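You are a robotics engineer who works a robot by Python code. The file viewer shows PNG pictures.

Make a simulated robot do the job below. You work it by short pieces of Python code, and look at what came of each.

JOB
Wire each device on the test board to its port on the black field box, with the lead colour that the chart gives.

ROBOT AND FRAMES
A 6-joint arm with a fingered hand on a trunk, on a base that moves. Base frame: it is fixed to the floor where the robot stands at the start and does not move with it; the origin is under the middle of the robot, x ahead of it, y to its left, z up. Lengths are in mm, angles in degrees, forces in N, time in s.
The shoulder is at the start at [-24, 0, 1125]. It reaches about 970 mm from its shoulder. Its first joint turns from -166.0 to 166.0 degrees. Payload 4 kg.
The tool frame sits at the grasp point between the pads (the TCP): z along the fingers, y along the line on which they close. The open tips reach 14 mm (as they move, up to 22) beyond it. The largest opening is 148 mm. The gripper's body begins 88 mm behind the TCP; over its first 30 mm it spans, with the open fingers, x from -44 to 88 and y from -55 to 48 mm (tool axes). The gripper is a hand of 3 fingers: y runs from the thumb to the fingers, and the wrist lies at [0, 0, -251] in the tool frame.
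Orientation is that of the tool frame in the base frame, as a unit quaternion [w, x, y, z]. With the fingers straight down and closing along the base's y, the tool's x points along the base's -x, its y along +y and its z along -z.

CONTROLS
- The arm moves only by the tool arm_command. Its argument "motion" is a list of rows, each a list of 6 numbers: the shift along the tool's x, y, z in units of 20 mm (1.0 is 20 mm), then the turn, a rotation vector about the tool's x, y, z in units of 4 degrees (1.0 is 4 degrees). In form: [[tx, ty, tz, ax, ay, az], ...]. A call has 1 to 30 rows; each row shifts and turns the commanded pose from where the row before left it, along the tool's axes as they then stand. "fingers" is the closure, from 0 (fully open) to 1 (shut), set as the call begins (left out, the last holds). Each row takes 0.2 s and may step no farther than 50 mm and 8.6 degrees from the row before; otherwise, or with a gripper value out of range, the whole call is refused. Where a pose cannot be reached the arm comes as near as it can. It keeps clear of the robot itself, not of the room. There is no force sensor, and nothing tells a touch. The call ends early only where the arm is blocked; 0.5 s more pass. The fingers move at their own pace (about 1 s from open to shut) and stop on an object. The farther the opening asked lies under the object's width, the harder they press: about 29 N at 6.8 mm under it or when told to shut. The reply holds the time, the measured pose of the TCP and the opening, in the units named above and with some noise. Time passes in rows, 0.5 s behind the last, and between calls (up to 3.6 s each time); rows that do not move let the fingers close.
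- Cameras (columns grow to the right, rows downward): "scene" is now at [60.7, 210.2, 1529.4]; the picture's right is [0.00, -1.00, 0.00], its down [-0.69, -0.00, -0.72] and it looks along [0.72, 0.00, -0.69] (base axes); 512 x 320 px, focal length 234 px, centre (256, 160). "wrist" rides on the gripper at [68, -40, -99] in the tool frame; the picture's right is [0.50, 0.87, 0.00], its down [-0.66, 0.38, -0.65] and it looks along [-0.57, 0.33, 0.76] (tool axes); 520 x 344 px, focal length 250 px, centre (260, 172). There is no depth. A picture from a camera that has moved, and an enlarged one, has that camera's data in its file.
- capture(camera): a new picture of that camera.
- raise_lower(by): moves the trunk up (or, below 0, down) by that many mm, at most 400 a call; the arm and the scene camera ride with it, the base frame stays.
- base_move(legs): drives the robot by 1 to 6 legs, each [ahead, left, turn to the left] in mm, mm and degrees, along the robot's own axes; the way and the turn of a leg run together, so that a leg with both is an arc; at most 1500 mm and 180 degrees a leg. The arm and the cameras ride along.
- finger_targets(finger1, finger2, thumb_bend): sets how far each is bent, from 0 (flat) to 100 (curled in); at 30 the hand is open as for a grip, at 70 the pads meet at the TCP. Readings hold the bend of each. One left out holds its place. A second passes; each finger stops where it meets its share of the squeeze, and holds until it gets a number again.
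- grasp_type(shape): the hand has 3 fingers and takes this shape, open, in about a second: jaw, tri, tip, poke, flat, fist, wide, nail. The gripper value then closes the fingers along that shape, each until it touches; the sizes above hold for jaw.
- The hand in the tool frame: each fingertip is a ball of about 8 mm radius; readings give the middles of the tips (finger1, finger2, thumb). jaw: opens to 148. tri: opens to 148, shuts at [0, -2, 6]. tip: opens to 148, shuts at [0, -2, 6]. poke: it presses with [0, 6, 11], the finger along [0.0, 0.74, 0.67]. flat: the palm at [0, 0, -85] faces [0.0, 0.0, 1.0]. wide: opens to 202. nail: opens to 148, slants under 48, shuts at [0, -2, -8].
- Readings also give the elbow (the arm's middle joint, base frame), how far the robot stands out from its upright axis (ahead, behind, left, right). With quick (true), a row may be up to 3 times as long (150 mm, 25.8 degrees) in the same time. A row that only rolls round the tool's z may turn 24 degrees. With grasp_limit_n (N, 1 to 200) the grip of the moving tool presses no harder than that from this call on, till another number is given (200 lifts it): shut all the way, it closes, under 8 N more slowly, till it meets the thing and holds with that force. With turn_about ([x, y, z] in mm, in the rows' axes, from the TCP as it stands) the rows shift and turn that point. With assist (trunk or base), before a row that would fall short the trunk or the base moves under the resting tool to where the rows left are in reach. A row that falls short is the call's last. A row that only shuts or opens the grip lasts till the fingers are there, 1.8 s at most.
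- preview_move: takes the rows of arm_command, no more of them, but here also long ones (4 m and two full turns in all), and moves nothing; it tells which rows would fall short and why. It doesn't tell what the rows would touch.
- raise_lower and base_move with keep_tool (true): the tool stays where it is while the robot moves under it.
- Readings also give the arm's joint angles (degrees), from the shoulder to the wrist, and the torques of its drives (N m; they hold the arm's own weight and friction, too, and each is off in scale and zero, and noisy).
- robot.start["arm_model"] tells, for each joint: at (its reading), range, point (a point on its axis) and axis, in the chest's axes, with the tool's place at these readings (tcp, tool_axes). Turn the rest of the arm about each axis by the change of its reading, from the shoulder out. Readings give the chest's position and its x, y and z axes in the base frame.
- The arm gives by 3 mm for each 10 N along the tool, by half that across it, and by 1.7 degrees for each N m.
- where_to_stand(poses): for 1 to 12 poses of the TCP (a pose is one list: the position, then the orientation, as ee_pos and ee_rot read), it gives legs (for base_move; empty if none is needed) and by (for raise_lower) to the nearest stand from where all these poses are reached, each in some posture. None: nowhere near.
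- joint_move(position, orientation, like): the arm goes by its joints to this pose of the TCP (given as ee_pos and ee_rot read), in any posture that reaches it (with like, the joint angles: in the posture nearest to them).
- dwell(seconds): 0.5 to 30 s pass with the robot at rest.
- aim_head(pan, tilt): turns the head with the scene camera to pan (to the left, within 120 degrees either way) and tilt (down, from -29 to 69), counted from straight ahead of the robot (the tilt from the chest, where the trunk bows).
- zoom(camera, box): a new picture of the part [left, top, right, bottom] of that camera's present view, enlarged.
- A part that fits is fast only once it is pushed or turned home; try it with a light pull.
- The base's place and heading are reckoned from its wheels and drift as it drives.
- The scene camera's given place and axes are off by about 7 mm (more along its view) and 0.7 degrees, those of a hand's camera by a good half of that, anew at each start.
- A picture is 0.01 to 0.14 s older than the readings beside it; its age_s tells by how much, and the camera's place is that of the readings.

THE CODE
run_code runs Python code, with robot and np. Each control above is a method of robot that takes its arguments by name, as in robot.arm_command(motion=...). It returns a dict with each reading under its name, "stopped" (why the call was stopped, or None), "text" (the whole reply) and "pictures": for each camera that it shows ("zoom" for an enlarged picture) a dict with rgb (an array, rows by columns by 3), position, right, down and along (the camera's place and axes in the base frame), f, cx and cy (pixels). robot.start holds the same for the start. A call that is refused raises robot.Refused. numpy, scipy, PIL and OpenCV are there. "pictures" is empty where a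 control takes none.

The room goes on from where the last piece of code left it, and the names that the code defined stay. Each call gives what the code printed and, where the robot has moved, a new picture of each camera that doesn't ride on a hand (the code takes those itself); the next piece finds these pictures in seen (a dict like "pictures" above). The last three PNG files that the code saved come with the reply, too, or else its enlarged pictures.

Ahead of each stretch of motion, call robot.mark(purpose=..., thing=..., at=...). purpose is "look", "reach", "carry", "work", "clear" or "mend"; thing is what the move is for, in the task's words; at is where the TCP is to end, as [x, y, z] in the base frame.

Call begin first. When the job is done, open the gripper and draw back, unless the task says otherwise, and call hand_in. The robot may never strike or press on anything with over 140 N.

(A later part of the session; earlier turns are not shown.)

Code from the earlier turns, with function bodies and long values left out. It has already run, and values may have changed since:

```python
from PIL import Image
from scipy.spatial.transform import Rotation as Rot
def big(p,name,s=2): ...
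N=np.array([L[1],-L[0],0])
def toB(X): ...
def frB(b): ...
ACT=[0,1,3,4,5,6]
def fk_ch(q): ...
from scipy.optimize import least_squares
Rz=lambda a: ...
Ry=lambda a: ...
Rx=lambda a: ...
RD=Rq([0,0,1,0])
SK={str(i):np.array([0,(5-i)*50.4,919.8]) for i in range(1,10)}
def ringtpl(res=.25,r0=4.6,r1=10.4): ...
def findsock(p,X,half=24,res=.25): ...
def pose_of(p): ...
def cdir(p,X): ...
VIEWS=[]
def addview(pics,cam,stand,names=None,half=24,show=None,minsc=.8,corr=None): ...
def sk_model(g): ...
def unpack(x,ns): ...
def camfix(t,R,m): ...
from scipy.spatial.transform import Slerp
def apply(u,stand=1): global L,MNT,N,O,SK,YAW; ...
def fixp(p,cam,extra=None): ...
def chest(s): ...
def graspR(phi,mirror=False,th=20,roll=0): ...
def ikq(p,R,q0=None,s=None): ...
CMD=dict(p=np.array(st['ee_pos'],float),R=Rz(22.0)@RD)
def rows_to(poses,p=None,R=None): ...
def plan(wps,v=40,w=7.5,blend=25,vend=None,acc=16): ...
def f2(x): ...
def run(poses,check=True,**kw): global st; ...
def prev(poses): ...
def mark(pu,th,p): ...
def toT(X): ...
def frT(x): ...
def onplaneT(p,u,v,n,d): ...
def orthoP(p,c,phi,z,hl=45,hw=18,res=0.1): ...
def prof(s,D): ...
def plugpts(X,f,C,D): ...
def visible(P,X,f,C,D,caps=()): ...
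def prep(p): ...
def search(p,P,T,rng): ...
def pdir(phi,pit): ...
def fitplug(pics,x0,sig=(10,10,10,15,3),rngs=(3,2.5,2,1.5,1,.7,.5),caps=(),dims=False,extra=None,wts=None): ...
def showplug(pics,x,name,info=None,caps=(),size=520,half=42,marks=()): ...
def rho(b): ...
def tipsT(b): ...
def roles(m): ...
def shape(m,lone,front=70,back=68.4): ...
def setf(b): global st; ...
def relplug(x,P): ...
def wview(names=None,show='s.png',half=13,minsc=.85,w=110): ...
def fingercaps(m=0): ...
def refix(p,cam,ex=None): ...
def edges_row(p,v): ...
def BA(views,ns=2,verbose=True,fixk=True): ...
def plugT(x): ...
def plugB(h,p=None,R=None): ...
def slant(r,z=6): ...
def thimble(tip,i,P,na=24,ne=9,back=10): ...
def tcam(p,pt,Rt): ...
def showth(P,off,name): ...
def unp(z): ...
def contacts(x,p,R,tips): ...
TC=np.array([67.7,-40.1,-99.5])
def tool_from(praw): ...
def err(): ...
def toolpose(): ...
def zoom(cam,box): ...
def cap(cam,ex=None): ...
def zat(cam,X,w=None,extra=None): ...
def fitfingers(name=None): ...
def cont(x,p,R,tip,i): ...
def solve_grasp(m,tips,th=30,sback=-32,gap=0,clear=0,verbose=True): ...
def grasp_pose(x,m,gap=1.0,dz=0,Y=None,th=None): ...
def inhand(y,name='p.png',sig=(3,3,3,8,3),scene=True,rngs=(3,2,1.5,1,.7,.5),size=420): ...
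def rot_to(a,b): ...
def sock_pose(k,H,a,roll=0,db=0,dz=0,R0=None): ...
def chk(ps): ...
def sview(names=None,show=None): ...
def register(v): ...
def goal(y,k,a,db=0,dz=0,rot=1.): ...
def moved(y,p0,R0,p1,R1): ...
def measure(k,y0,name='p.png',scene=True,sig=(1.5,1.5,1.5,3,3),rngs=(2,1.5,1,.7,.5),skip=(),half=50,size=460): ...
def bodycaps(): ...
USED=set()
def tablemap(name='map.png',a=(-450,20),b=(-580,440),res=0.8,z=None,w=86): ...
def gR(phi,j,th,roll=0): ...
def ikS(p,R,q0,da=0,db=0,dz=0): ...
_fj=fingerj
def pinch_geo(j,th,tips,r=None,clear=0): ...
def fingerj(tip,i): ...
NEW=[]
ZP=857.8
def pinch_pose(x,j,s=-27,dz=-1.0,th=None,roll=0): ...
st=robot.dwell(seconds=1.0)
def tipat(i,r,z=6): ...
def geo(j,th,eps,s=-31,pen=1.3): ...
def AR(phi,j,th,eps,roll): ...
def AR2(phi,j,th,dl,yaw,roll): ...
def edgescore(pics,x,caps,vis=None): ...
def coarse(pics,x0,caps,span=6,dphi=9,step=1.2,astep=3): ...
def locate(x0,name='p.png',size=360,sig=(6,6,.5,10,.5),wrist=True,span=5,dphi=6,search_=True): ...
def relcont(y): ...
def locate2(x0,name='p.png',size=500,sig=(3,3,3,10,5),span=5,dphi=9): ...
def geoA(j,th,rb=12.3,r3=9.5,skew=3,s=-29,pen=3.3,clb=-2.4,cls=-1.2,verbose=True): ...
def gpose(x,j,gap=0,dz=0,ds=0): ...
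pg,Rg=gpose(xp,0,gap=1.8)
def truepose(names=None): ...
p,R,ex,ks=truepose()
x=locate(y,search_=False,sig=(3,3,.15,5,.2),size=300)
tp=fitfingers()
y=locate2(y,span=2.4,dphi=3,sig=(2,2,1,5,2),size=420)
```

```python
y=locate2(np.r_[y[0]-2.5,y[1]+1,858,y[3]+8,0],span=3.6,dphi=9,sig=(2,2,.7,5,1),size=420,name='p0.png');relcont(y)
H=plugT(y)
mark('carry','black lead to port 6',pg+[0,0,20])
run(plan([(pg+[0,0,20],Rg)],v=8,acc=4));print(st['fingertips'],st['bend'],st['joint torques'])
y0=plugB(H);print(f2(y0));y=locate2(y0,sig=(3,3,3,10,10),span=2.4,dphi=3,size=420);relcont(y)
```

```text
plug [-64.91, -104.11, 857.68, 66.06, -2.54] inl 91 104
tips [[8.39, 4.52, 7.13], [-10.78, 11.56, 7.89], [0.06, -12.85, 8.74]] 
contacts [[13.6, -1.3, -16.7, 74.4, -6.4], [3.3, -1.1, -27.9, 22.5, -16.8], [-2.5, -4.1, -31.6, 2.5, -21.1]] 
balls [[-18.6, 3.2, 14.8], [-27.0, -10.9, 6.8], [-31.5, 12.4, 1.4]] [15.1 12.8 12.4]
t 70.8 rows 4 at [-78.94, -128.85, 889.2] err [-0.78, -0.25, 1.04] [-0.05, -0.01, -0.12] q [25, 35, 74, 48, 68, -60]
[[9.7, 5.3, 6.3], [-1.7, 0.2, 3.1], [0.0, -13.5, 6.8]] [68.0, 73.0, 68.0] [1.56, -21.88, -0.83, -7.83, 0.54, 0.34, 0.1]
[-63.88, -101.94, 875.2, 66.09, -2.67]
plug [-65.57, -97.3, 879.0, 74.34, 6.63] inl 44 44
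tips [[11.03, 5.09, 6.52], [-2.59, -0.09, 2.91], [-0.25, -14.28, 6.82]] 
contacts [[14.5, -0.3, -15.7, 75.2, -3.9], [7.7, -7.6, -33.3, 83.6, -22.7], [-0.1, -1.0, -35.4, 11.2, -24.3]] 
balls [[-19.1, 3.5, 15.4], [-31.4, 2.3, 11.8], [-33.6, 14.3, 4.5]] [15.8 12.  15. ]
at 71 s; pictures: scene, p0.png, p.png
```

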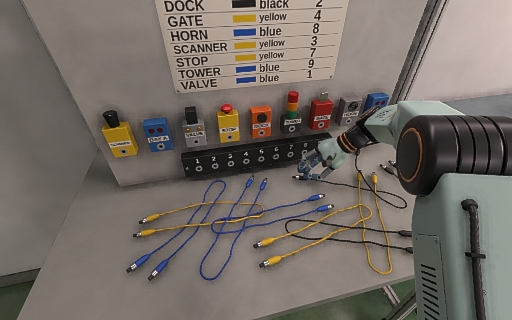

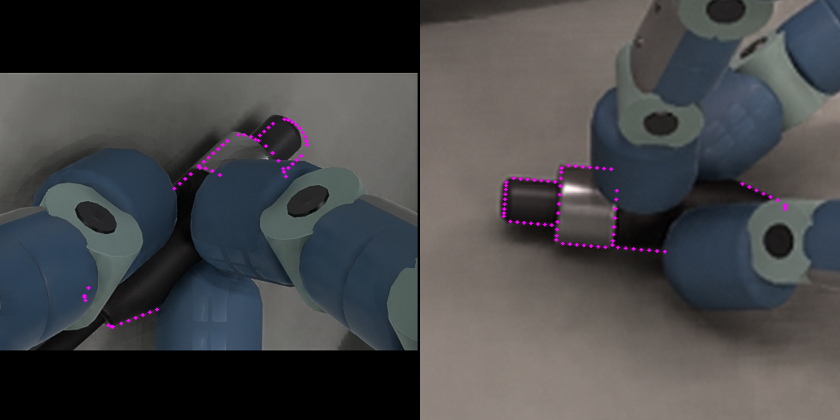

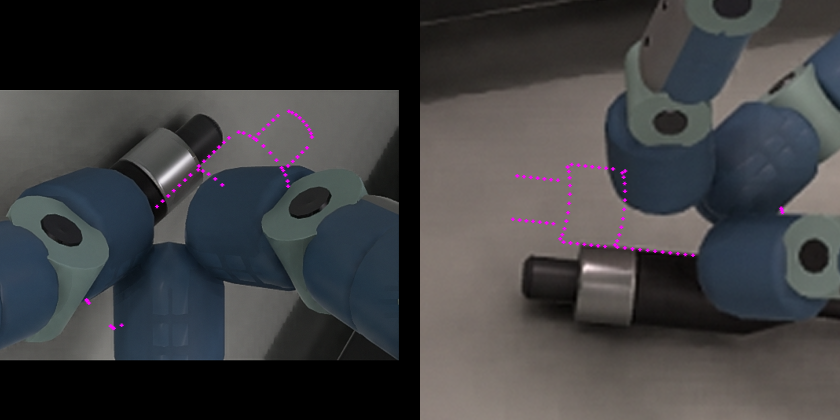

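```python
setf([67.5,59,72.5])
xp=locate(np.array([-61,-108,ZP,61,0]),size=400,span=7,dphi=9)
TIPS=fitfingers();print(TIPS)
def geoP(j,th,tb,t3,skew=2.5,s=-29.5,hb=2.3,hs=3.8,Rs=13.6,verbose=True):
    i=1-j;x=np.zeros(5);sg=1 if j==1 else -1
    def mk(y):
        t=np.zeros((3,3));t[i]=tipat(i,y[5],6.0);t[2]=tb;t[j]=t3;return frB(y[:3]),AR2(0,j,th,30,y[3],y[4]),t
    def f(y):
        p,R,t=mk(y);q=relplug(x,p+t@R.T);d=np.hypot(q[:,1],q[:,2])
        return [q[i,2]-hs,q[2,2]-hb,d[i]-Rs,d[2]-Rs,q[i,0]-s-skew,q[2,0]-s]
    y=least_squares(f,[-25,-9*sg,8,3,0,23]).x;p,R,t=mk(y);q=relplug(x,p+t@R.T)
    if verbose: print(j,th,'y',np.round(y,1).tolist(),'third',q[j].round(1).tolist(),round(np.hypot(*q[j,1:]),1),'DIP,PIP',[relplug(x,p+R@J).round().tolist() for J in _fj(t[j],j)[2:0:-1]],'thumb DIP,PIP',[relplug(x,p+R@np.array(J)).round(1).tolist() for J in ([0,-21,-10],[0,-44,-36])],'cam',relplug(x,p+R@TC).round())
    return y
for th in (31,34,37): geoP(0,th,TIPS[2],TIPS[0])
big(cap('wrist'),'w.png')
```

```text
bend [67.0, 59.0, 71.0] tips [[11.5, 7.1, 6.3], [-23.5, 13.3, 6.6], [-0.4, -4.1, 4.3]] 
plug [-66.97, -102.51, 857.53, 67.98, -0.46] inl 142 142 exw [-0.03, 1.03, 0.64]
[[ 11.8   6.5   6.5]
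 [-24.2  13.4   6.4]
 [ -0.4  -5.5   4.3]]
0 31 y [-27.7, 10.9, 8.6, 5.8, -0.7, 23.7] third [-13.8, 16.5, 8.9] 18.8 DIP,PIP [[-11.0, 23.0, 28.0], [-8.0, 34.0, 61.0]] thumb DIP,PIP [[-47.2, 23.4, 7.7], [-76.4, 38.1, 19.6]] cam [-71.  96.  92.]
0 34 y [-28.0, 10.9, 8.7, 5.6, -0.1, 23.7] third [-14.2, 16.5, 9.8] 19.2 DIP,PIP [[-12.0, 23.0, 29.0], [-11.0, 34.0, 62.0]] thumb DIP,PIP [[-47.5, 23.4, 6.8], [-77.3, 37.9, 17.2]] cam [-76.  95.  91.]
0 37 y [-28.3, 10.9, 8.8, 5.5, 0.4, 23.7] third [-14.6, 16.5, 10.6] 19.7 DIP,PIP [[-13.0, 23.0, 30.0], [-15.0, 33.0, 63.0]] thumb DIP,PIP [[-47.8, 23.3, 5.9], [-78.1, 37.7, 14.8]] cam [-81.  94.  88.]
at 72 s; pictures: scene, p.png, w.png
```

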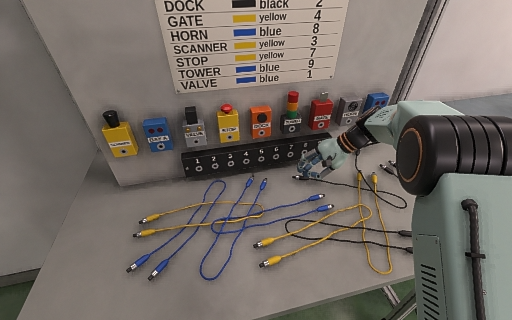

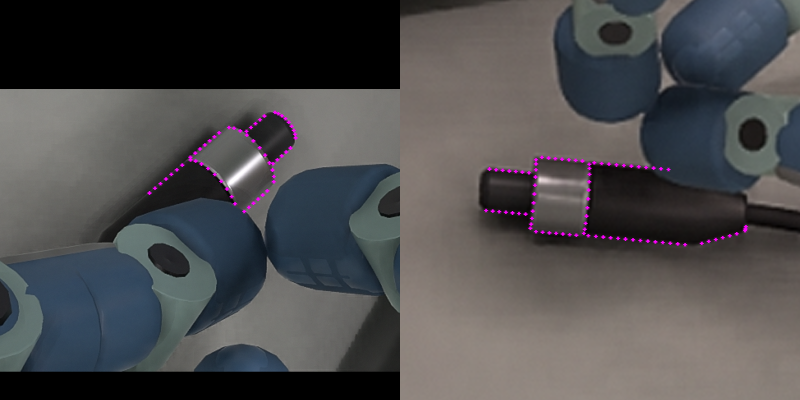

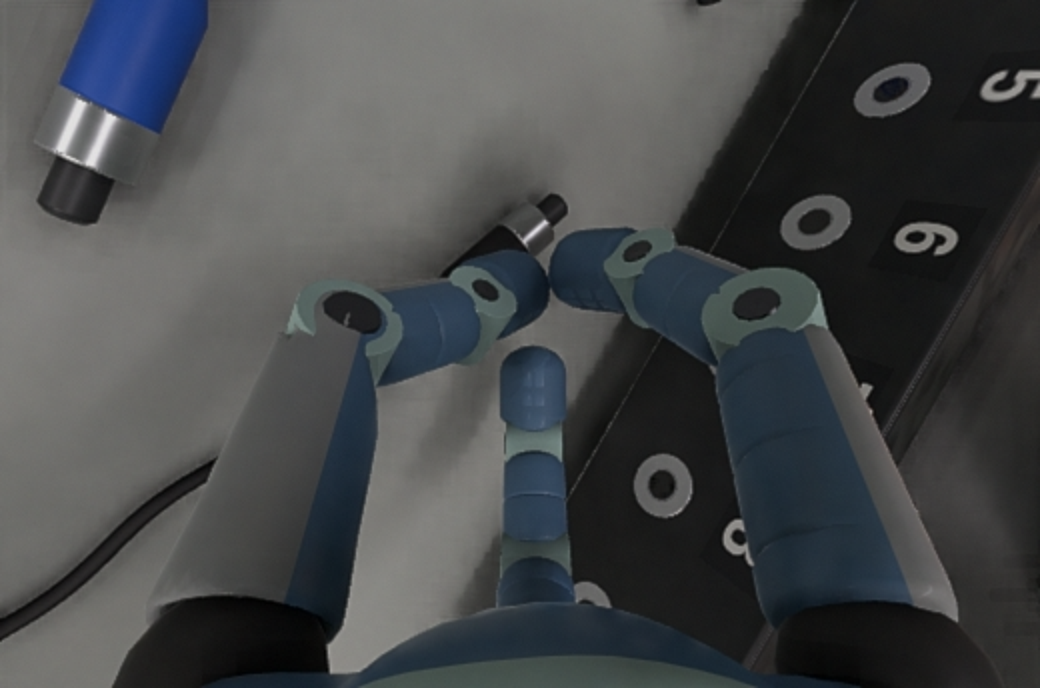

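```python
TH=36;TB=np.array([-0.2,-5.0,4.3])
YA={0:geoP(0,TH,TB,tipat(0,12)),1:geoP(1,TH,TB,tipat(1,12))}
xp[2]=ZP;xp[4]=0
pg,Rg=gpose(xp,0,gap=2.5,dz=-.6)
mark('mend','black lead, second plug',pg)
setf([None,57.5,None])
run(plan([(pg+[0,0,14],Rg),(pg,Rg)],v=10,blend=4,acc=5));print(st['fingertips'],st['joint torques'])
def check(x0,size=300,name='p.png',sig=(3,3,.1,5,.2),search_=False,span=2.4,dphi=3):
    p,R,ex,ks=truepose();x=locate(x0,search_=search_,sig=sig,size=size,name=name,span=span,dphi=dphi);tp=fitfingers();q=relplug(x,p+tp@R.T)
    print(ks,'hand-cmd',f2(toB(p)-toB(CMD['p'])),'balls',q.round(1).tolist(),'d',np.hypot(q[:,1],q[:,2]),'read',st['fingertips']);return x,p,R
x,p,R=check(xp)
```

```text
0 36 y [-28.6, 11.1, 8.4, 4.5, -0.6, 23.9] third [-16.3, 16.1, 9.6] 18.8 DIP,PIP [[-14.0, 23.0, 29.0], [-14.0, 34.0, 61.0]] thumb DIP,PIP [[-48.3, 23.1, 5.7], [-78.7, 37.2, 14.9]] cam [-81.  95.  88.]
1 36 y [-28.8, -10.8, 8.3, 4.2, -0.8, 23.6] third [-16.5, -15.9, 9.5] 18.5 DIP,PIP [[-15.0, -23.0, 28.0], [-15.0, -34.0, 61.0]] thumb DIP,PIP [[-48.6, -22.7, 5.5], [-79.0, -36.6, 14.7]] cam [-145.   19.   49.]
bend [67.0, 57.0, 71.0] tips [[11.5, 7.1, 6.3], [-27.9, 15.7, 5.3], [-0.4, -4.1, 4.3]] 
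t 74.4 rows 6 at [-90.03, -123.19, 866.3] err [0.2, 0.16, 1.55] [-0.25, -0.05, -0.19] q [24, 34, 80, 47, 63, -82]
[[11.5, 7.1, 6.3], [-27.9, 15.7, 5.3], [-0.4, -4.1, 4.3]] [1.05, -21.65, -0.83, -7.32, 0.54, 0.18, 0.14]
plug [-66.97, -102.4, 857.82, 68.1, -0.05] inl 78 78 exw [-0.34, 0.04, 0.24]
['4', '5', '8'] hand-cmd [0.28, -0.07, 1.22] balls [[-15.1, 19.2, 10.5], [-28.4, -18.3, 4.8], [-29.8, 15.5, 2.5]] d [21.9 18.9 15.7] read [[11.5, 7.1, 6.3], [-27.9, 15.7, 5.3], [-0.4, -4.1, 4.3]]
at 75 s; pictures: scene, p.png
```

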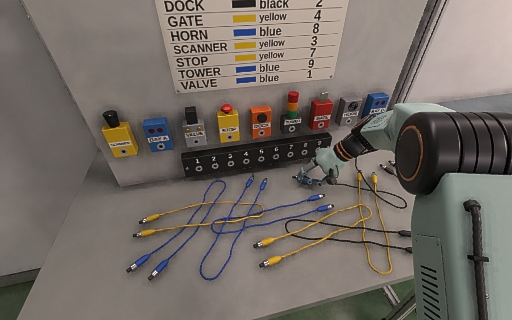

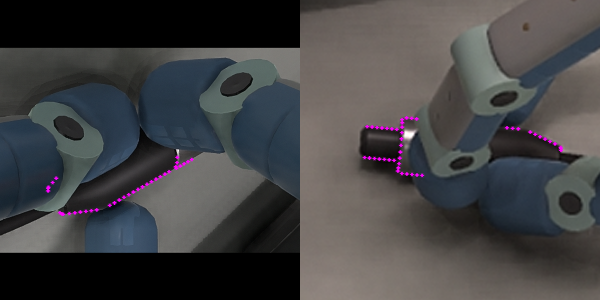

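```python
setf([None,65,None]);print(st['joint torques'])
x,p,R=check(x,search_=True,sig=(3,3,.5,5,1),size=400,span=3.6,dphi=6)
```

```text
bend [67.0, 62.0, 70.0] tips [[11.5, 7.1, 6.3], [-17.2, 11.1, 8.8], [0.7, -6.8, 6.4]] 
[0.92, -19.68, -0.88, -5.61, 0.08, 0.36, 0.09]
plug [-68.77, -105.85, 855.76, 63.92, -0.99] inl 47 50 exw [-0.13, 0.91, -0.14]
['4', '5', '8'] hand-cmd [0.7, -0.87, 2.61] balls [[-13.3, 17.2, 13.6], [-21.2, -11.2, 5.6], [-27.7, 13.3, 2.7]] d [21.9 12.5 13.6] read [[11.5, 7.1, 6.3], [-17.2, 11.1, 8.8], [0.7, -6.8, 6.4]]
at 76 s; pictures: scene, p.png
```

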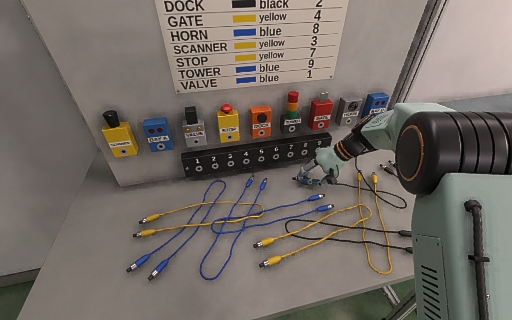

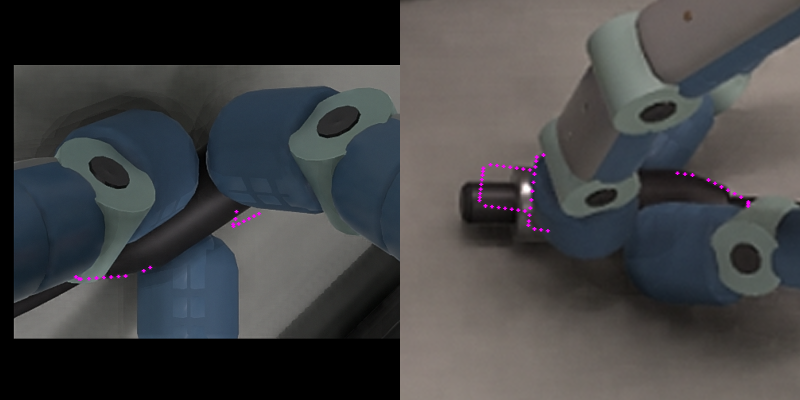

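```python
x,p,R=check(np.array([-69,-100,ZP,72,0]),search_=True,sig=(3,3,.3,5,1),size=400,span=3.6,dphi=6,name='p0.png')
H=((frB(x[:3])-p)@R,pdir(*x[3:5])@R)
mark('carry','black lead to port 6',pg+[0,0,20])
run(plan([(pg+[0,0,20],Rg)],v=8,acc=4));print(st['fingertips'],st['bend'],st['joint torques'])
y0=plugB(H);print(f2(y0));y,p,R=check(y0,search_=True,sig=(3,3,3,8,8),size=420)
```

```text
plug [-73.65, -99.72, 857.9, 74.86, -0.23] inl 62 62 exw [-0.14, 0.91, -0.14]
['4', '5', '8'] hand-cmd [0.7, -0.87, 2.61] balls [[-14.3, 13.1, 11.7], [-27.5, -13.3, 3.7], [-29.3, 12.0, 0.9]] d [17.5 13.8 12. ] read [[11.5, 7.1, 6.3], [-17.2, 11.1, 8.8], [0.7, -6.8, 6.4]]
t 76.9 rows 4 at [-90.44, -123.67, 885.5] err [0.09, 0.01, 1.17] [-0.2, -0.01, -0.13] q [24, 32, 79, 46, 64, -80]
[[11.5, 7.1, 6.3], [-19.9, 9.9, 7.2], [-0.2, -2.0, 3.1]] [67.0, 62.0, 73.0] [1.39, -21.63, -0.86, -7.34, 0.58, 0.33, 0.1]
[-74.34, -98.82, 876.37, 74.92, -0.32]
plug [-80.78, -98.48, 877.91, 67.51, -11.49] inl 52 62 exw [-0.34, 0.59, -0.3]
['4', '5', '7'] hand-cmd [0.03, -0.68, 1.49] balls [[-15.8, 4.8, 7.8], [-26.9, -24.3, -2.7], [-28.8, 0.1, -1.0]] d [ 9.2 24.5  1. ] read [[11.5, 7.1, 6.3], [-19.9, 9.9, 7.2], [-0.2, -2.0, 3.1]]
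at 77 s; pictures: scene, p0.png, p.png
```

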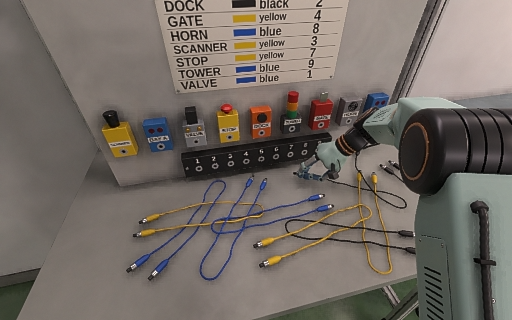

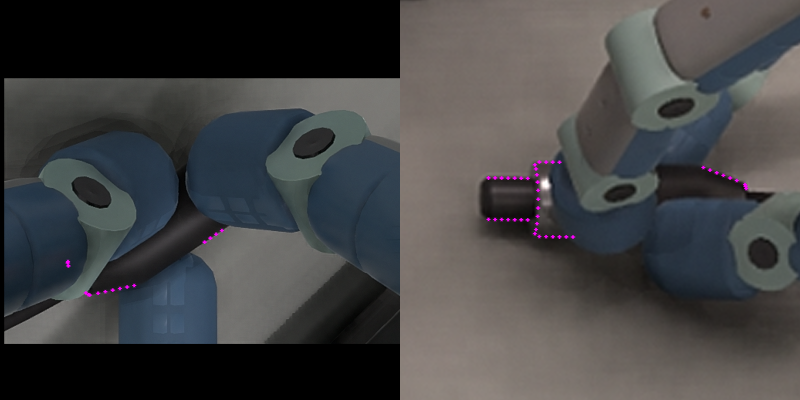

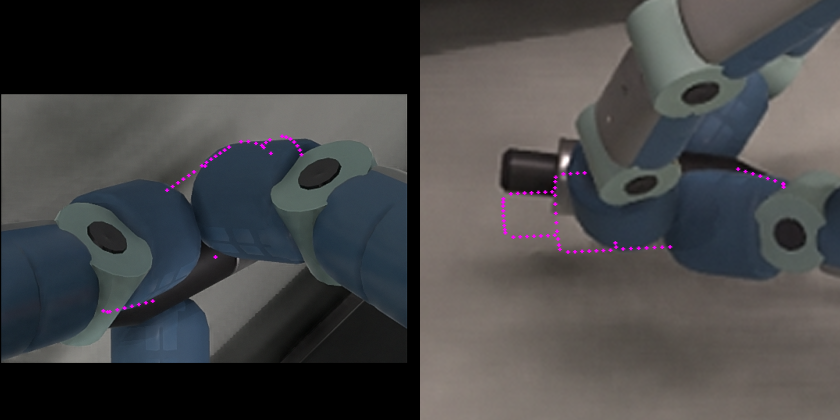

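```python
def multi(y0,name='p.png',size=480,db=(-8,-4,0,4),dz=(-4,0,4),dphi=(-10,0,10),dpit=(-8,0,8)):
    n=len(VIEWS);names=[q for q in SK if q not in USED];exw=exs=None
    if wview(names=names,show=None): exw,_=register(VIEWS[-1])
    if sview(names): exs,_=register(VIEWS[-1])
    del VIEWS[n:]
    Xc=frB(y0[:3])-14*pdir(*y0[3:5]);pics=[zat('wrist',Xc,170,exw),zat('scene',Xc,60,exs)];cp=fingercaps(-1.5)+bodycaps()[:1];C=[]
    for u in db:
        for w in dz:
            for a in dphi:
                for b in dpit:
                    x=np.array(y0,float);c=x[:3]+Rz(x[3])@[-26,u,w];x[3]+=a;x[4]+=b;x[:3]=c+26*(pdir(*x[3:5])@Rz(YAW))
                    x,inf=fitplug(pics,x,sig=(4,4,4,8,8),caps=cp,rngs=(3,2,1));C.append((edgescore(pics,x,cp)[0],x))
    C.sort(key=lambda c:-c[0]);print([(round(c[0]),np.round(c[1],1).tolist()) for c in C[:5]])
    x,inf=fitplug(pics,C[0][1],sig=(4,4,4,8,8),caps=cp,rngs=(1,.7,.5));showplug(pics,x,name,size=size,caps=cp);return x
y=multi(y0,db=(-9,-5,-1),dz=(-4,0,4),dphi=(-10,0),dpit=(-8,0,8));print(f2(y));q=relplug(y,p+np.array(st['fingertips'])@R.T);print(q,np.hypot(q[:,1],q[:,2]))
big(cap('wrist'),'w.png')
```

```text
[(2783, [-68.3, -102.9, 876.0, 62.7, -3.8]), (2557, [-73.0, -100.2, 880.8, 68.5, 1.3]), (2535, [-65.6, -104.5, 873.2, 55.6, -11.9]), (2385, [-69.2, -102.0, 877.0, 68.5, 1.1]), (2383, [-69.3, -101.9, 877.1, 69.1, 1.6])]
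[-69.12, -102.23, 876.89, 67.16, 0.01]
[[-15.1  16.3  12. ]
 [-27.3 -11.6   3.8]
 [-28.5  11.5   6.6]] [20.2 12.3 13.3]
at 77 s; pictures: p.png, w.png
```

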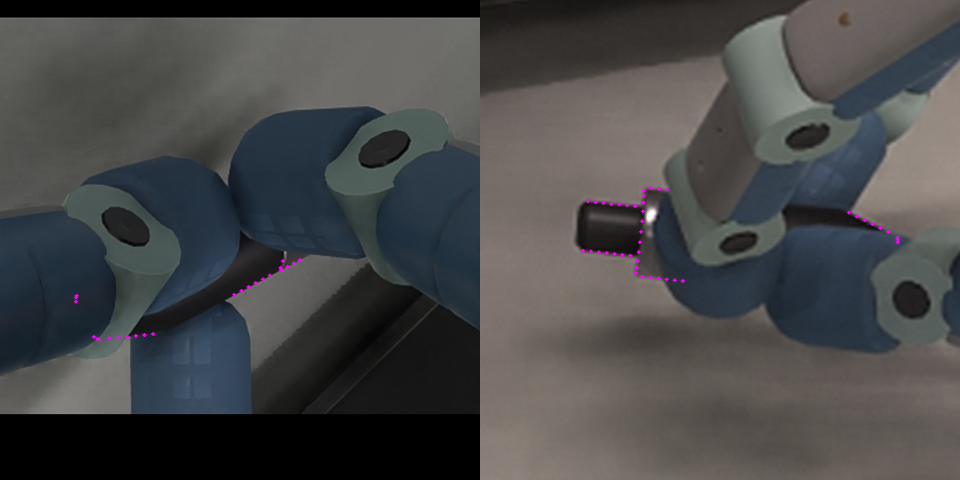

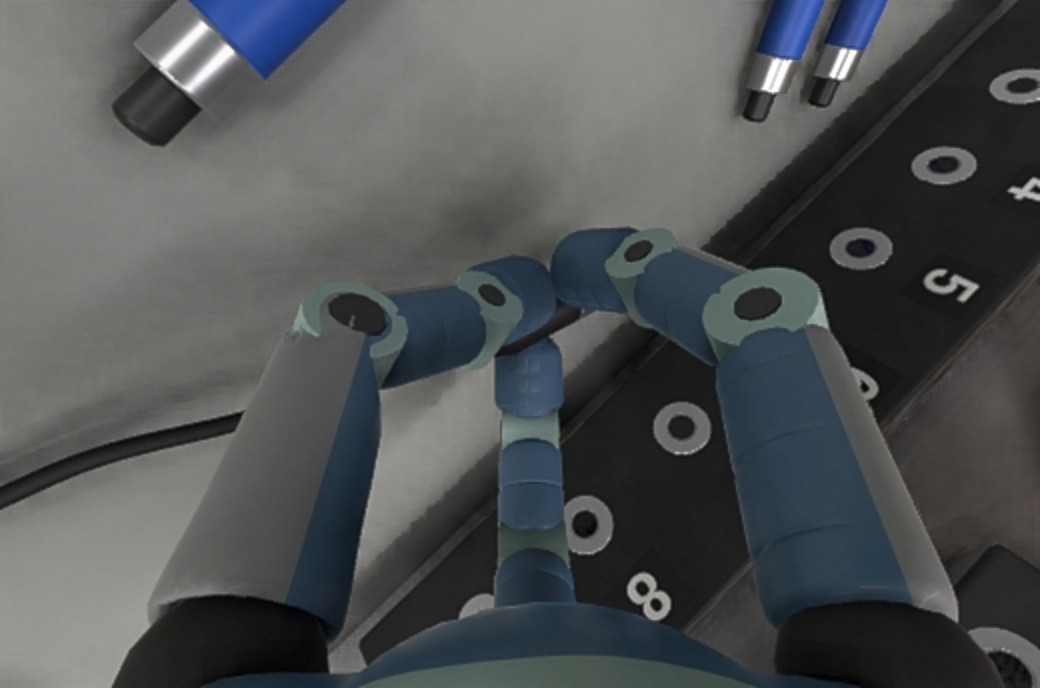

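```python
H=((frB(y[:3])-p)@R,pdir(*y[3:5])@R);Wref=zoom('wrist',[220,110,340,189.4])
pt,Rt=sock_pose('6',H,-38)
Rm=Slerp([0,1],Rot.from_matrix([CMD['R'],Rt]))([.55]).as_matrix()
ps=plan([(frB([-88,-75,912]),Rm[0]),(pt,Rt)],v=26,w=6.5,blend=30);chk(ps);prev(ps)
mark('carry','black lead to port 6',pt)
run(ps);print(st['fingertips'],st['bend'])
Wn=zoom('wrist',[220,110,340,189.4]);Image.fromarray(np.hstack([Wref['rgb'],Wn['rgb']]).astype('uint8')).save('w.png')
y=measure('6',plugB(H),sig=(2,2,2,5,5),rngs=(3,2,1.5,1,.7,.5))
```

```text
q min [1, 15, 81, -9, 15, -78, 0] max [23, 31, 103, 52, 62, 41, 0]
every row is in reach
fingertips at the last pose, as now bent (base frame): [[643.0, 327.0, 916.0], [642.0, 296.0, 908.0], [632.0, 317.0, 911.0]]
t 79.8 rows 12 at [-66.72, -40.73, 914.6] err [0.77, 0.37, 1.33] [0.02, -0.16, -0.2] q [1, 15, 102, -9, 16, 41]
[[11.5, 7.1, 6.3], [-19.9, 9.9, 7.2], [-0.2, -1.8, 1.6]] [67.0, 62.0, 73.0]
seen ['5', '8', '9'] 9 exw [-0.55, 0.87, -0.39, -0.01, -0.07, 0.06] | plug-socket [-38.27, 0.41, 0.32] ang [0.56, -0.47] nose [-27.27, 0.52, 0.23] pts [13, 0] inl 17 18 sd [1.4, 1.51, 1.43, 3.23, 3.18]
at 80 s; pictures: scene, w.png, p.png
```

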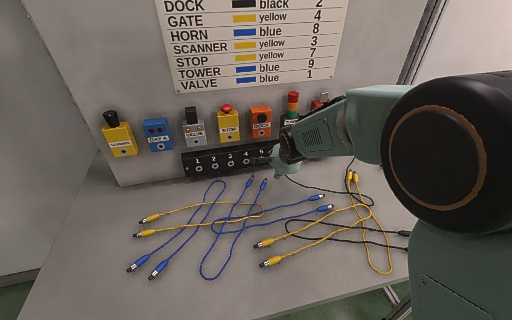

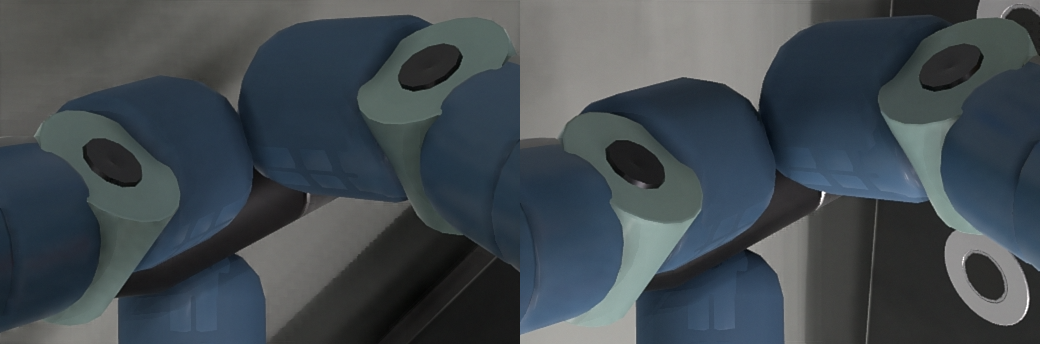

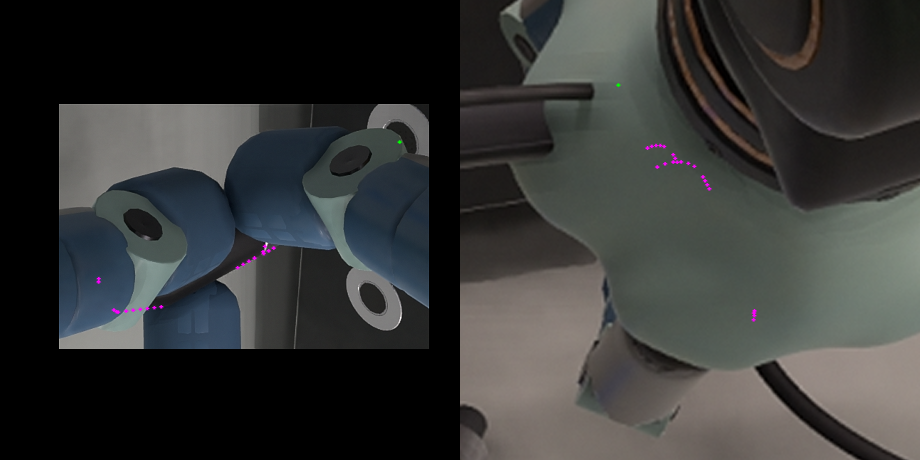

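```python
mark('look','black plug at port 6',CMD['p'])
setf([55,None,None])
y=measure('6',y,sig=(3,3,3,6,6),rngs=(3,2,1.5,1,.7,.5),size=520,half=42)
p,R,ex,ks=truepose();tp=fitfingers();q=relplug(y,p+tp@R.T);print(q,np.hypot(q[:,1],q[:,2]))
```

```text
bend [56.0, 62.0, 75.0] tips [[30.3, 18.7, 6.0], [-17.1, 14.8, 7.4], [0.0, -1.2, 2.5]] 
seen ['5', '7', '8', '9'] 9 exw [-0.6, 0.95, -0.43, 0.01, -0.07, 0.06] | plug-socket [-39.11, 0.39, 1.02] ang [-12.25, -8.0] nose [-28.47, -1.92, -0.51] pts [38, 0] inl 35 43 sd [0.96, 0.96, 0.92, 0.5, 0.38]
[[ -8.4  25.8  22.4]
 [-19.9 -16.6   4.2]
 [-30.6   4.7   3.3]] [34.2 17.1  5.8]
at 81 s; pictures: scene, p.png
```

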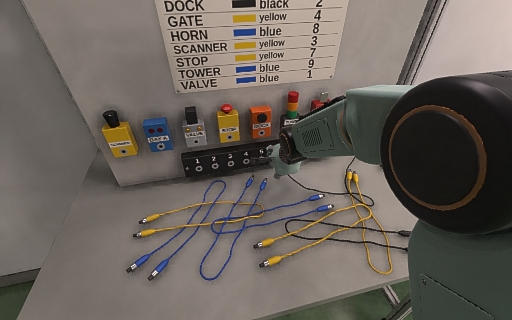

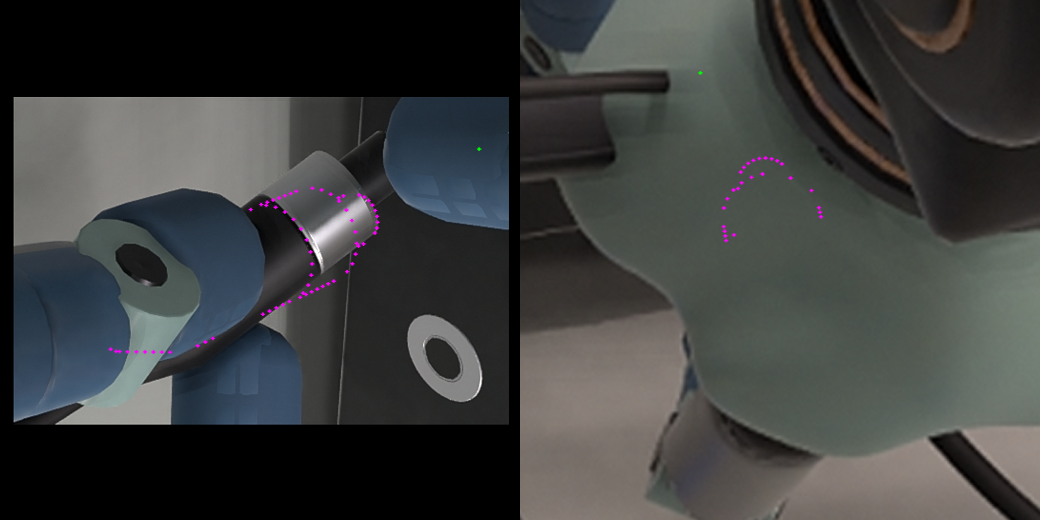

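```python
def multiw(y0,ex,name='p.png',size=600,db=(-3,0,3),dz=(-3,0,3),dphi=(-10,0,10),dpit=(-8,0,8),ds=(0,),sig=(4,4,4,8,8),extra=None,piv=26):
    Xc=frB(y0[:3])-14*pdir(*y0[3:5]);pics=[zat('wrist',Xc,150,ex)];cp=fingercaps(-1.5);C=[]
    for s in ds:
     for u in db:
      for w in dz:
       for a in dphi:
        for b in dpit:
            x=np.array(y0,float);c=x[:3]+(pdir(*x[3:5])@Rz(YAW))*(s-piv)+Rz(x[3])@[0,u,w];x[3]+=a;x[4]+=b;x[:3]=c+piv*(pdir(*x[3:5])@Rz(YAW))
            x,inf=fitplug(pics,x,sig=sig,caps=cp,rngs=(3,2,1),extra=extra);C.append((edgescore(pics,x,cp)[0],x))
    C.sort(key=lambda c:-c[0]);print([(round(c[0]),np.round(c[1],1).tolist()) for c in C[:5]])
    x,inf=fitplug(pics,C[0][1],sig=np.array(sig)*3,caps=cp,rngs=(1,.7,.5,.4),extra=extra);showplug(pics,x,name,size=size,caps=cp,half=36);print(f2(x),inf['inl'],inf['n'],'sd',f2(inf['sd']));return x
y0=plugB(H,p,R)
y=multiw(y0,ex,db=(0,),dz=(-2,2),dphi=(0,8,16,24),dpit=(-16,-8,0,8),ds=(0,3));q=relplug(y,p+tp@R.T);print(q,np.hypot(q[:,1],q[:,2]),tp)
```

```text
[(2118, [-37.2, -42.4, 908.6, 19.8, 5.3]), (2115, [-37.2, -42.5, 908.5, 19.7, 5.2]), (2114, [-37.2, -42.5, 908.6, 19.6, 5.2]), (2113, [-37.2, -42.4, 908.6, 19.9, 5.3]), (2110, [-37.1, -42.6, 908.4, 19.6, 5.1])]
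[-37.33, -42.39, 908.68, 19.46, 5.15] 63 64 sd [0.39, 0.32, 0.36, 0.8, 0.54]
[[  6.1  16.6  19.2]
 [-29.3 -12.1   5.9]
 [-27.2  11.6   6.3]] [25.4 13.5 13.2] [[ 30.4  16.6   5.7]
 [-17.   14.2   7.7]
 [ -0.3  -2.    2.6]]
at 81 s; pictures: p.png
```

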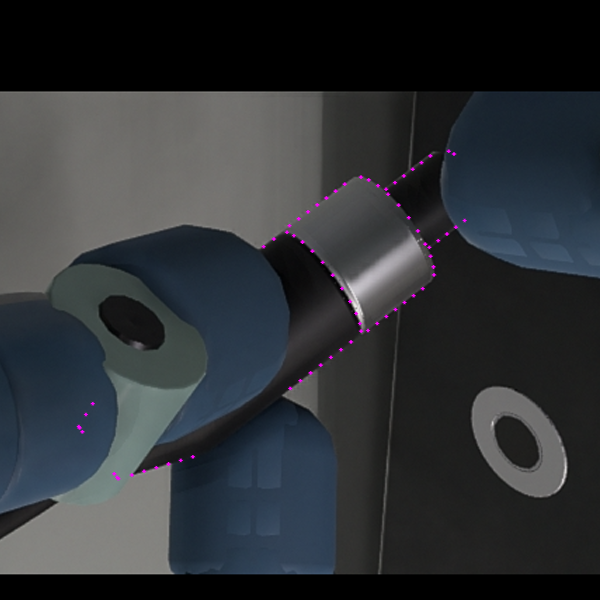

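```python
def wmeasure(k,y0,name='p.png',sig=(2,2,2,4,4),rngs=(3,2,1.5,1,.7,.5,.4),size=480,multi_=False,extra=None):
    p,R,ex,ks=truepose([q for q in SK if q not in USED and (q!=k or y0[0]<-25)])
    cp=fingercaps(-1.5);pics=[zat('wrist',frB(y0[:3])-10*pdir(*y0[3:5]),150,ex)]
    if multi_: y0=multiw(y0,ex,db=(0,),dz=(0,),dphi=(-12,-6,0,6),dpit=(-6,0,6),ds=(0,))
    y,inf=fitplug(pics,y0,sig=sig,caps=cp,rngs=rngs,extra=extra);showplug(pics,y,name,caps=cp,size=size,half=38,marks=[frB(SK[k])])
    tp=np.array(st['fingertips']);q=relplug(y,p+tp@R.T)
    print(ks,'hand-cmd',f2(toB(p)-toB(CMD['p'])),'| plug-socket',f2(y[:3]-SK[k]),'ang',f2(y[3:]),'nose',f2(toB(frB(y[:3])+11*pdir(*y[3:5]))-SK[k]),'inl',inf['inl'],inf['n'],'sd',f2(inf['sd']),'\nballs',q.round(1).tolist(),np.hypot(q[:,1],q[:,2]),'tq',st['joint torques'])
    return y,((frB(y[:3])-p)@R,pdir(*y[3:5])@R),p,R
setf([61,None,None])
y,H,p,R=wmeasure('6',y,multi_=True)
```

```text
bend [61.0, 62.0, 74.0] tips [[20.9, 12.2, 6.1], [-16.9, 14.0, 8.2], [0.0, -1.2, 2.5]] 
[(1387, [-33.8, -44.0, 905.9, 30.2, 11.4]), (1349, [-37.4, -43.1, 907.8, 18.1, 4.9]), (1344, [-37.4, -43.1, 907.7, 17.9, 4.7]), (1334, [-37.4, -43.3, 907.7, 17.3, 4.3]), (1309, [-37.2, -43.4, 907.5, 17.8, 4.5])]
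[-37.3, -43.24, 907.65, 17.79, 4.6] 40 40 sd [0.47, 0.52, 0.54, 1.23, 0.92]
['5', '7', '8', '9'] hand-cmd [-0.44, -0.17, 1.49] | plug-socket [-37.28, 8.68, 3.58] ang [17.62, 4.45] nose [-26.82, 12.0, 4.43] inl 41 41 sd [0.43, 0.46, 0.48, 1.13, 0.85] 
balls [[-3.2, 14.5, 15.7], [-28.4, -12.1, 6.1], [-26.7, 11.2, 7.6]] [21.4 13.5 13.5] tq [0.07, -17.63, -0.9, -7.92, -0.05, -0.58, 0.1]
at 82 s; pictures: scene, p.png
```

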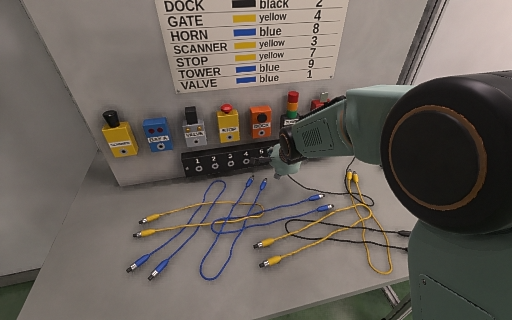

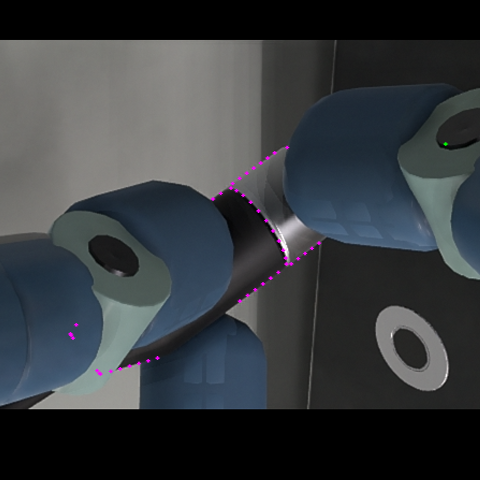

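```python
y=np.array([-37.3,-42.75,908.25,18.8,4.9])
p0,R0=CMD['p'],CMD['R'];p1,Rt=goal(y,'6',-26);pt,Rt=goal(y,'6',-14.5)
ps=plan([(p1,Rt),(pt,Rt)],v=10,w=4,blend=4,acc=5);chk(ps)
mark('carry','black lead to port 6',pt)
run(ps);print(st['fingertips'])
y,H,p,R=wmeasure('6',moved(y,p0,R0,pt,Rt),sig=(1,1,1,2,2),rngs=(2,1.5,1,.7,.5,.4))
big(zat('scene',frB(SK['6']),60),'c.png',1)
```

```text
q min [-4, 16, 88, -30, 17, 47, 0] max [0, 22, 101, -13, 34, 78, 0]
t 83.6 rows 8 at [-40.26, -40.07, 912.0] err [1.53, 0.35, 0.23] [-0.35, -0.15, 0.07] q [-4, 22, 88, -30, 34, 77]
[[20.9, 12.2, 6.1], [-15.0, 13.3, 7.6], [0.3, -1.7, 3.2]]
['5'] hand-cmd [0.7, -0.81, 0.78] | plug-socket [-12.87, 2.73, -1.07] ang [5.82, 2.07] nose [-1.93, 3.85, -0.68] inl 37 40 sd [0.3, 0.62, 0.63, 1.06, 0.73] 
balls [[-2.0, 10.8, 15.6], [-29.6, -10.9, 7.7], [-25.7, 10.7, 7.8]] [19.  13.3 13.2] tq [-0.34, -19.77, -1.01, -8.54, -0.27, -0.43, 0.11]
at 84 s; pictures: scene, p.png, c.png
```

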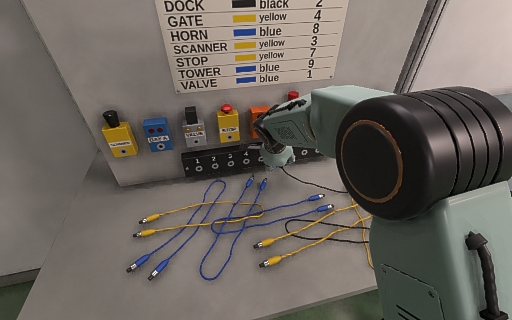

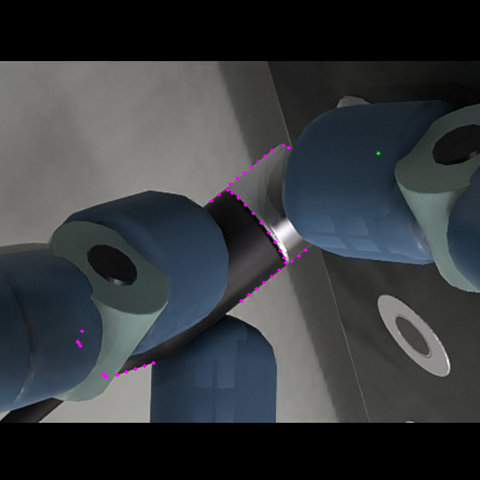

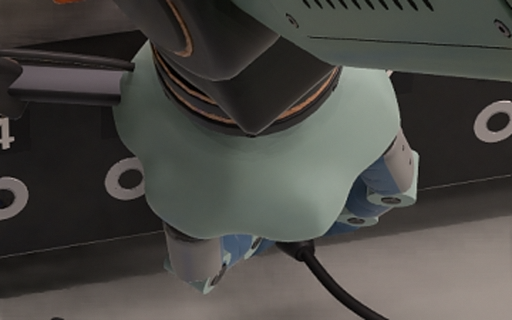

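```python
p0,R0=CMD['p'],CMD['R'];p1,Rt=goal(y,'6',-13);pt,Rt=goal(y,'6',-6)
mark('work','black lead into port 6',pt)
Rm=Slerp([0,1],Rot.from_matrix([R0,Rt]))([.6]).as_matrix()[0]
run([(p0+.6*(p1-p0),Rm),(p1,Rt),(p1,Rt),(p1+.33*(pt-p1),Rt),(p1+.67*(pt-p1),Rt),(pt,Rt)]);print(st['fingertips'])
y,H,p,R=wmeasure('6',moved(y,p0,R0,pt,Rt),sig=(2,2,2,4,4),rngs=(3,2,1.5,1,.7,.5,.4))
big(zat('scene',frB(SK['6']+[-30,0,0]),86),'c.png',1)
```

```text
t 85.5 rows 6 at [-38.18, -40.8, 915.0] err [-4.31, -0.21, 0.52] [-0.24, -0.48, 0.05] q [-6, 24, 83, -30, 40, 82]
[[18.1, 10.4, 4.8], [-8.9, 8.3, 5.3], [-0.3, 1.4, 0.6]]
['5'] hand-cmd [-4.79, -1.13, 1.04] | plug-socket [-8.52, -0.64, 0.06] ang [0.35, -3.51] nose [2.46, -0.57, -0.61] inl 12 12 sd [0.75, 1.53, 1.52, 3.91, 3.92] 
balls [[-9.4, 11.3, 15.3], [-31.2, -2.3, 6.9], [-29.4, 9.2, 9.8]] [19.   7.3 13.4] tq [-0.21, -20.39, -0.96, -12.01, -0.99, -2.85, 0.09]
at 86 s; pictures: scene, p.png, c.png
```

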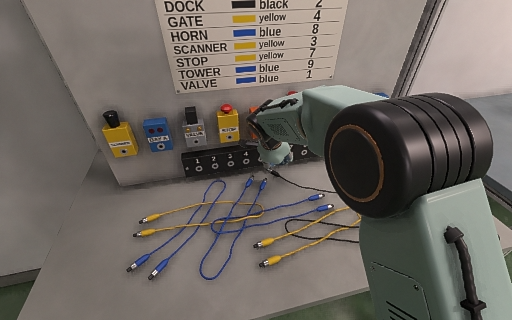

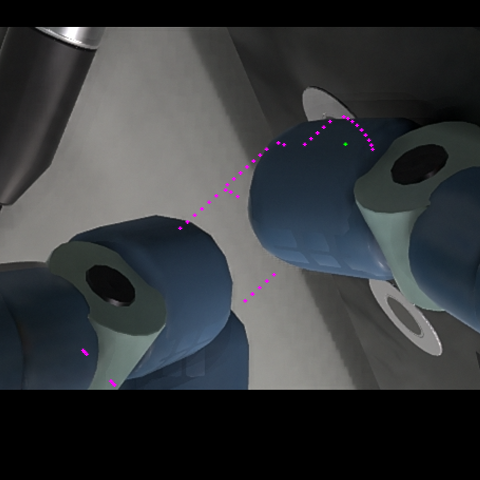

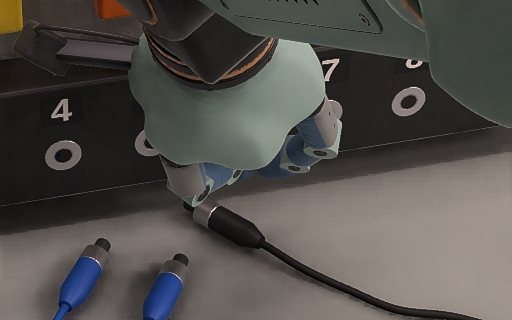

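```python
p0=CMD['p'];R0=CMD['R']
p1=p0-18*N+[0,0,3];p2=frB([-125,-41,965])
mark('mend','black lead, plug fell in front of port 6',p2)
ps=plan([(p1,R0),(p2,R0)],v=30,blend=12);chk(ps);run(ps)
print(st['joint torques'],st['bend'],st['fingertips'])
tablemap('map.png',a=(-260,20),b=(-480,160),res=0.5)
big(cap('wrist'),'w.png')
```

```text
q min [-6, 9, 83, -30, 40, 81, 0] max [-5, 24, 99, -29, 41, 83, 0]
t 87.9 rows 6 at [-125.42, -39.5, 965.5] err [-0.03, 0.88, 1.24] [-0.09, -0.11, -0.07] q [-7, 9, 100, -31, 40, 84]
[0.01, -15.19, -1.07, -8.16, -0.24, -0.17, 0.06] [61.0, 68.0, 75.0] [[22.1, 12.1, 5.8], [-8.9, 8.3, 5.3], [-0.3, 1.4, 0.6]]
at 88 s; pictures: scene, map.png, w.png
```

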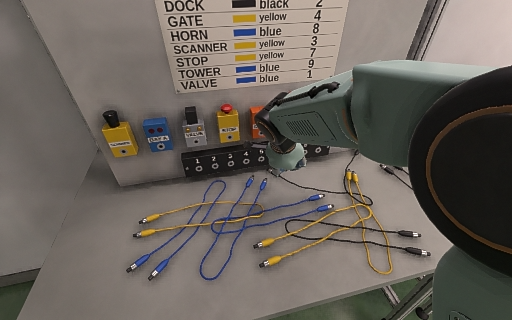

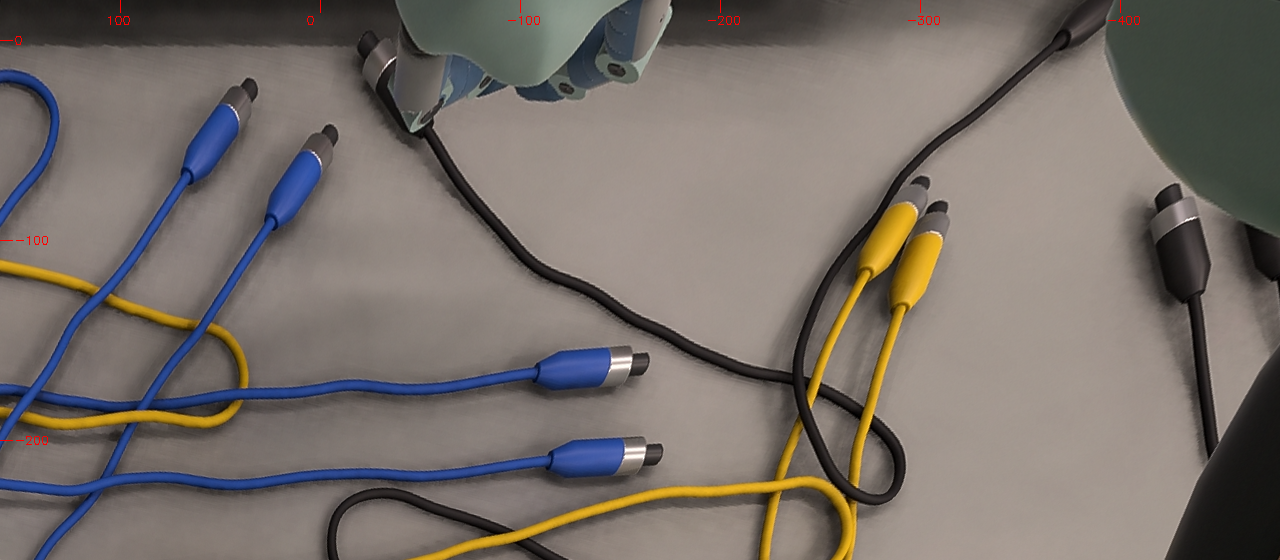

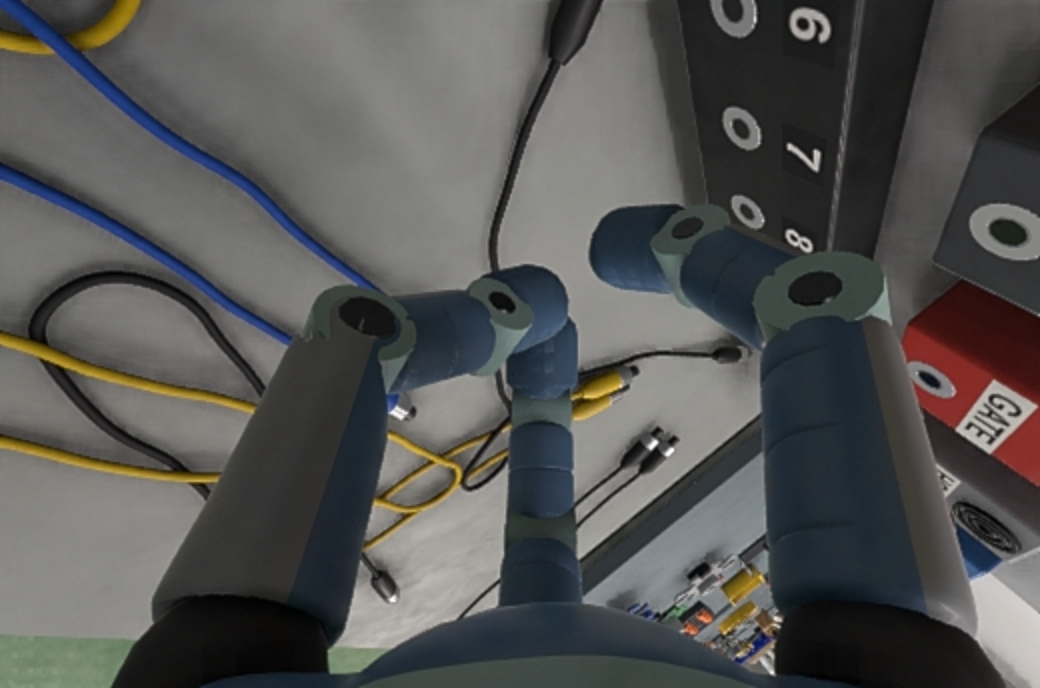

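```python
def BR(phi,th,roll=0): return Rz(YAW+phi)@Rx(roll)@Ry(-th)@RD@Rz(90)
TB=15
def bpose(x,s=-28,dz=2.5,th=None,lat=0,t=(0,8.2,6)):
    R=BR(x[3],TB if th is None else th)
    return frB(x[:3])+s*pdir(x[3],0)+lat*pdir(x[3]+90,0)+[0,0,dz]-R@np.array(t,float),R
x0=np.array([-163,-155,ZP,-86,0.])
xB3a=locate(x0,wrist=False,span=8,dphi=9)
for x in (xB3a,np.r_[SK['8'],0,0],np.r_[SK['HORN'],0,0],np.r_[SK['BAYB'],0,0],np.r_[SK['1'],0,0],np.r_[SK['BAYA'],0,0],np.r_[SK['SCANNER'],0,0],np.array([-340,-310,ZP,-113,0]),np.array([-388,-296,ZP,-120,0]),np.array([-253,366,ZP,126,0]),np.array([-324,62,ZP,97,0])):
    p,R=bpose(x);q,e=ikq(p,R,[0,20,0,80,0,60,0]);print(np.round(x),np.round(q[ACT]),e)
print(robot.start['arm_model'] if False else '')
mark('reach','blue lead, first plug',bpose(xB3a)[0])
setf([61,61,90])
big(cap('wrist'),'w.png')
```

```text
plug [-165.45, -149.56, 857.74, -84.68, -1.05] inl 105 106 exw None
[-165. -150.  858.  -85.   -1.] [  3.  21.  94. -18.  53.  93.] 1.097820220814764e-12
[   0. -156.  904.    0.    0.] [ 13.  32.  67.   7.  56. -16.] 2.8787656422177363e-13
[  -0. -300. 1008.    0.    0.] [ 27.  45.  26.  12.  85. -26.] 5.901445952425385e-13
[  -0. -400. 1008.    0.    0.] [ 35.  54.  12.  15.  86. -32.] 24.50411224444855
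[  0. 208. 904.   0.   0.] [-22.  38.  57. -11.  61.  26.] 3.966871812517446e-11
[  -0.  300. 1008.    0.    0.] [-31.  53.  12. -13.  90.  28.] 8.55291657076978
[  -0.  400. 1008.    0.    0.] [-38.  55.  12. -16.  83.  35.] 39.06190140211798
[-340. -310.  858. -113.    0.] [ 27.  12. 112. -14.  46.  96.] 3.971198531493196e-11
[-388. -296.  858. -120.    0.] [ 28.   8. 119. -14.  45. 102.] 2.4267889369687014e-11
[-253.  366.  858.  126.    0.] [-32.  32.  77.  10.  63. -99.] 2.577303270927025e-13
[-324.   62.  858.   97.    0.] [   3.    4.  122.   21.   47. -115.] 1.248529642364952e-13

bend [61.0, 61.0, 93.0] tips [[22.1, 12.1, 5.8], [-21.5, 11.9, 5.7], [-0.4, 22.6, -26.5]]
at 89 s; pictures: scene, p.png, w.png
```

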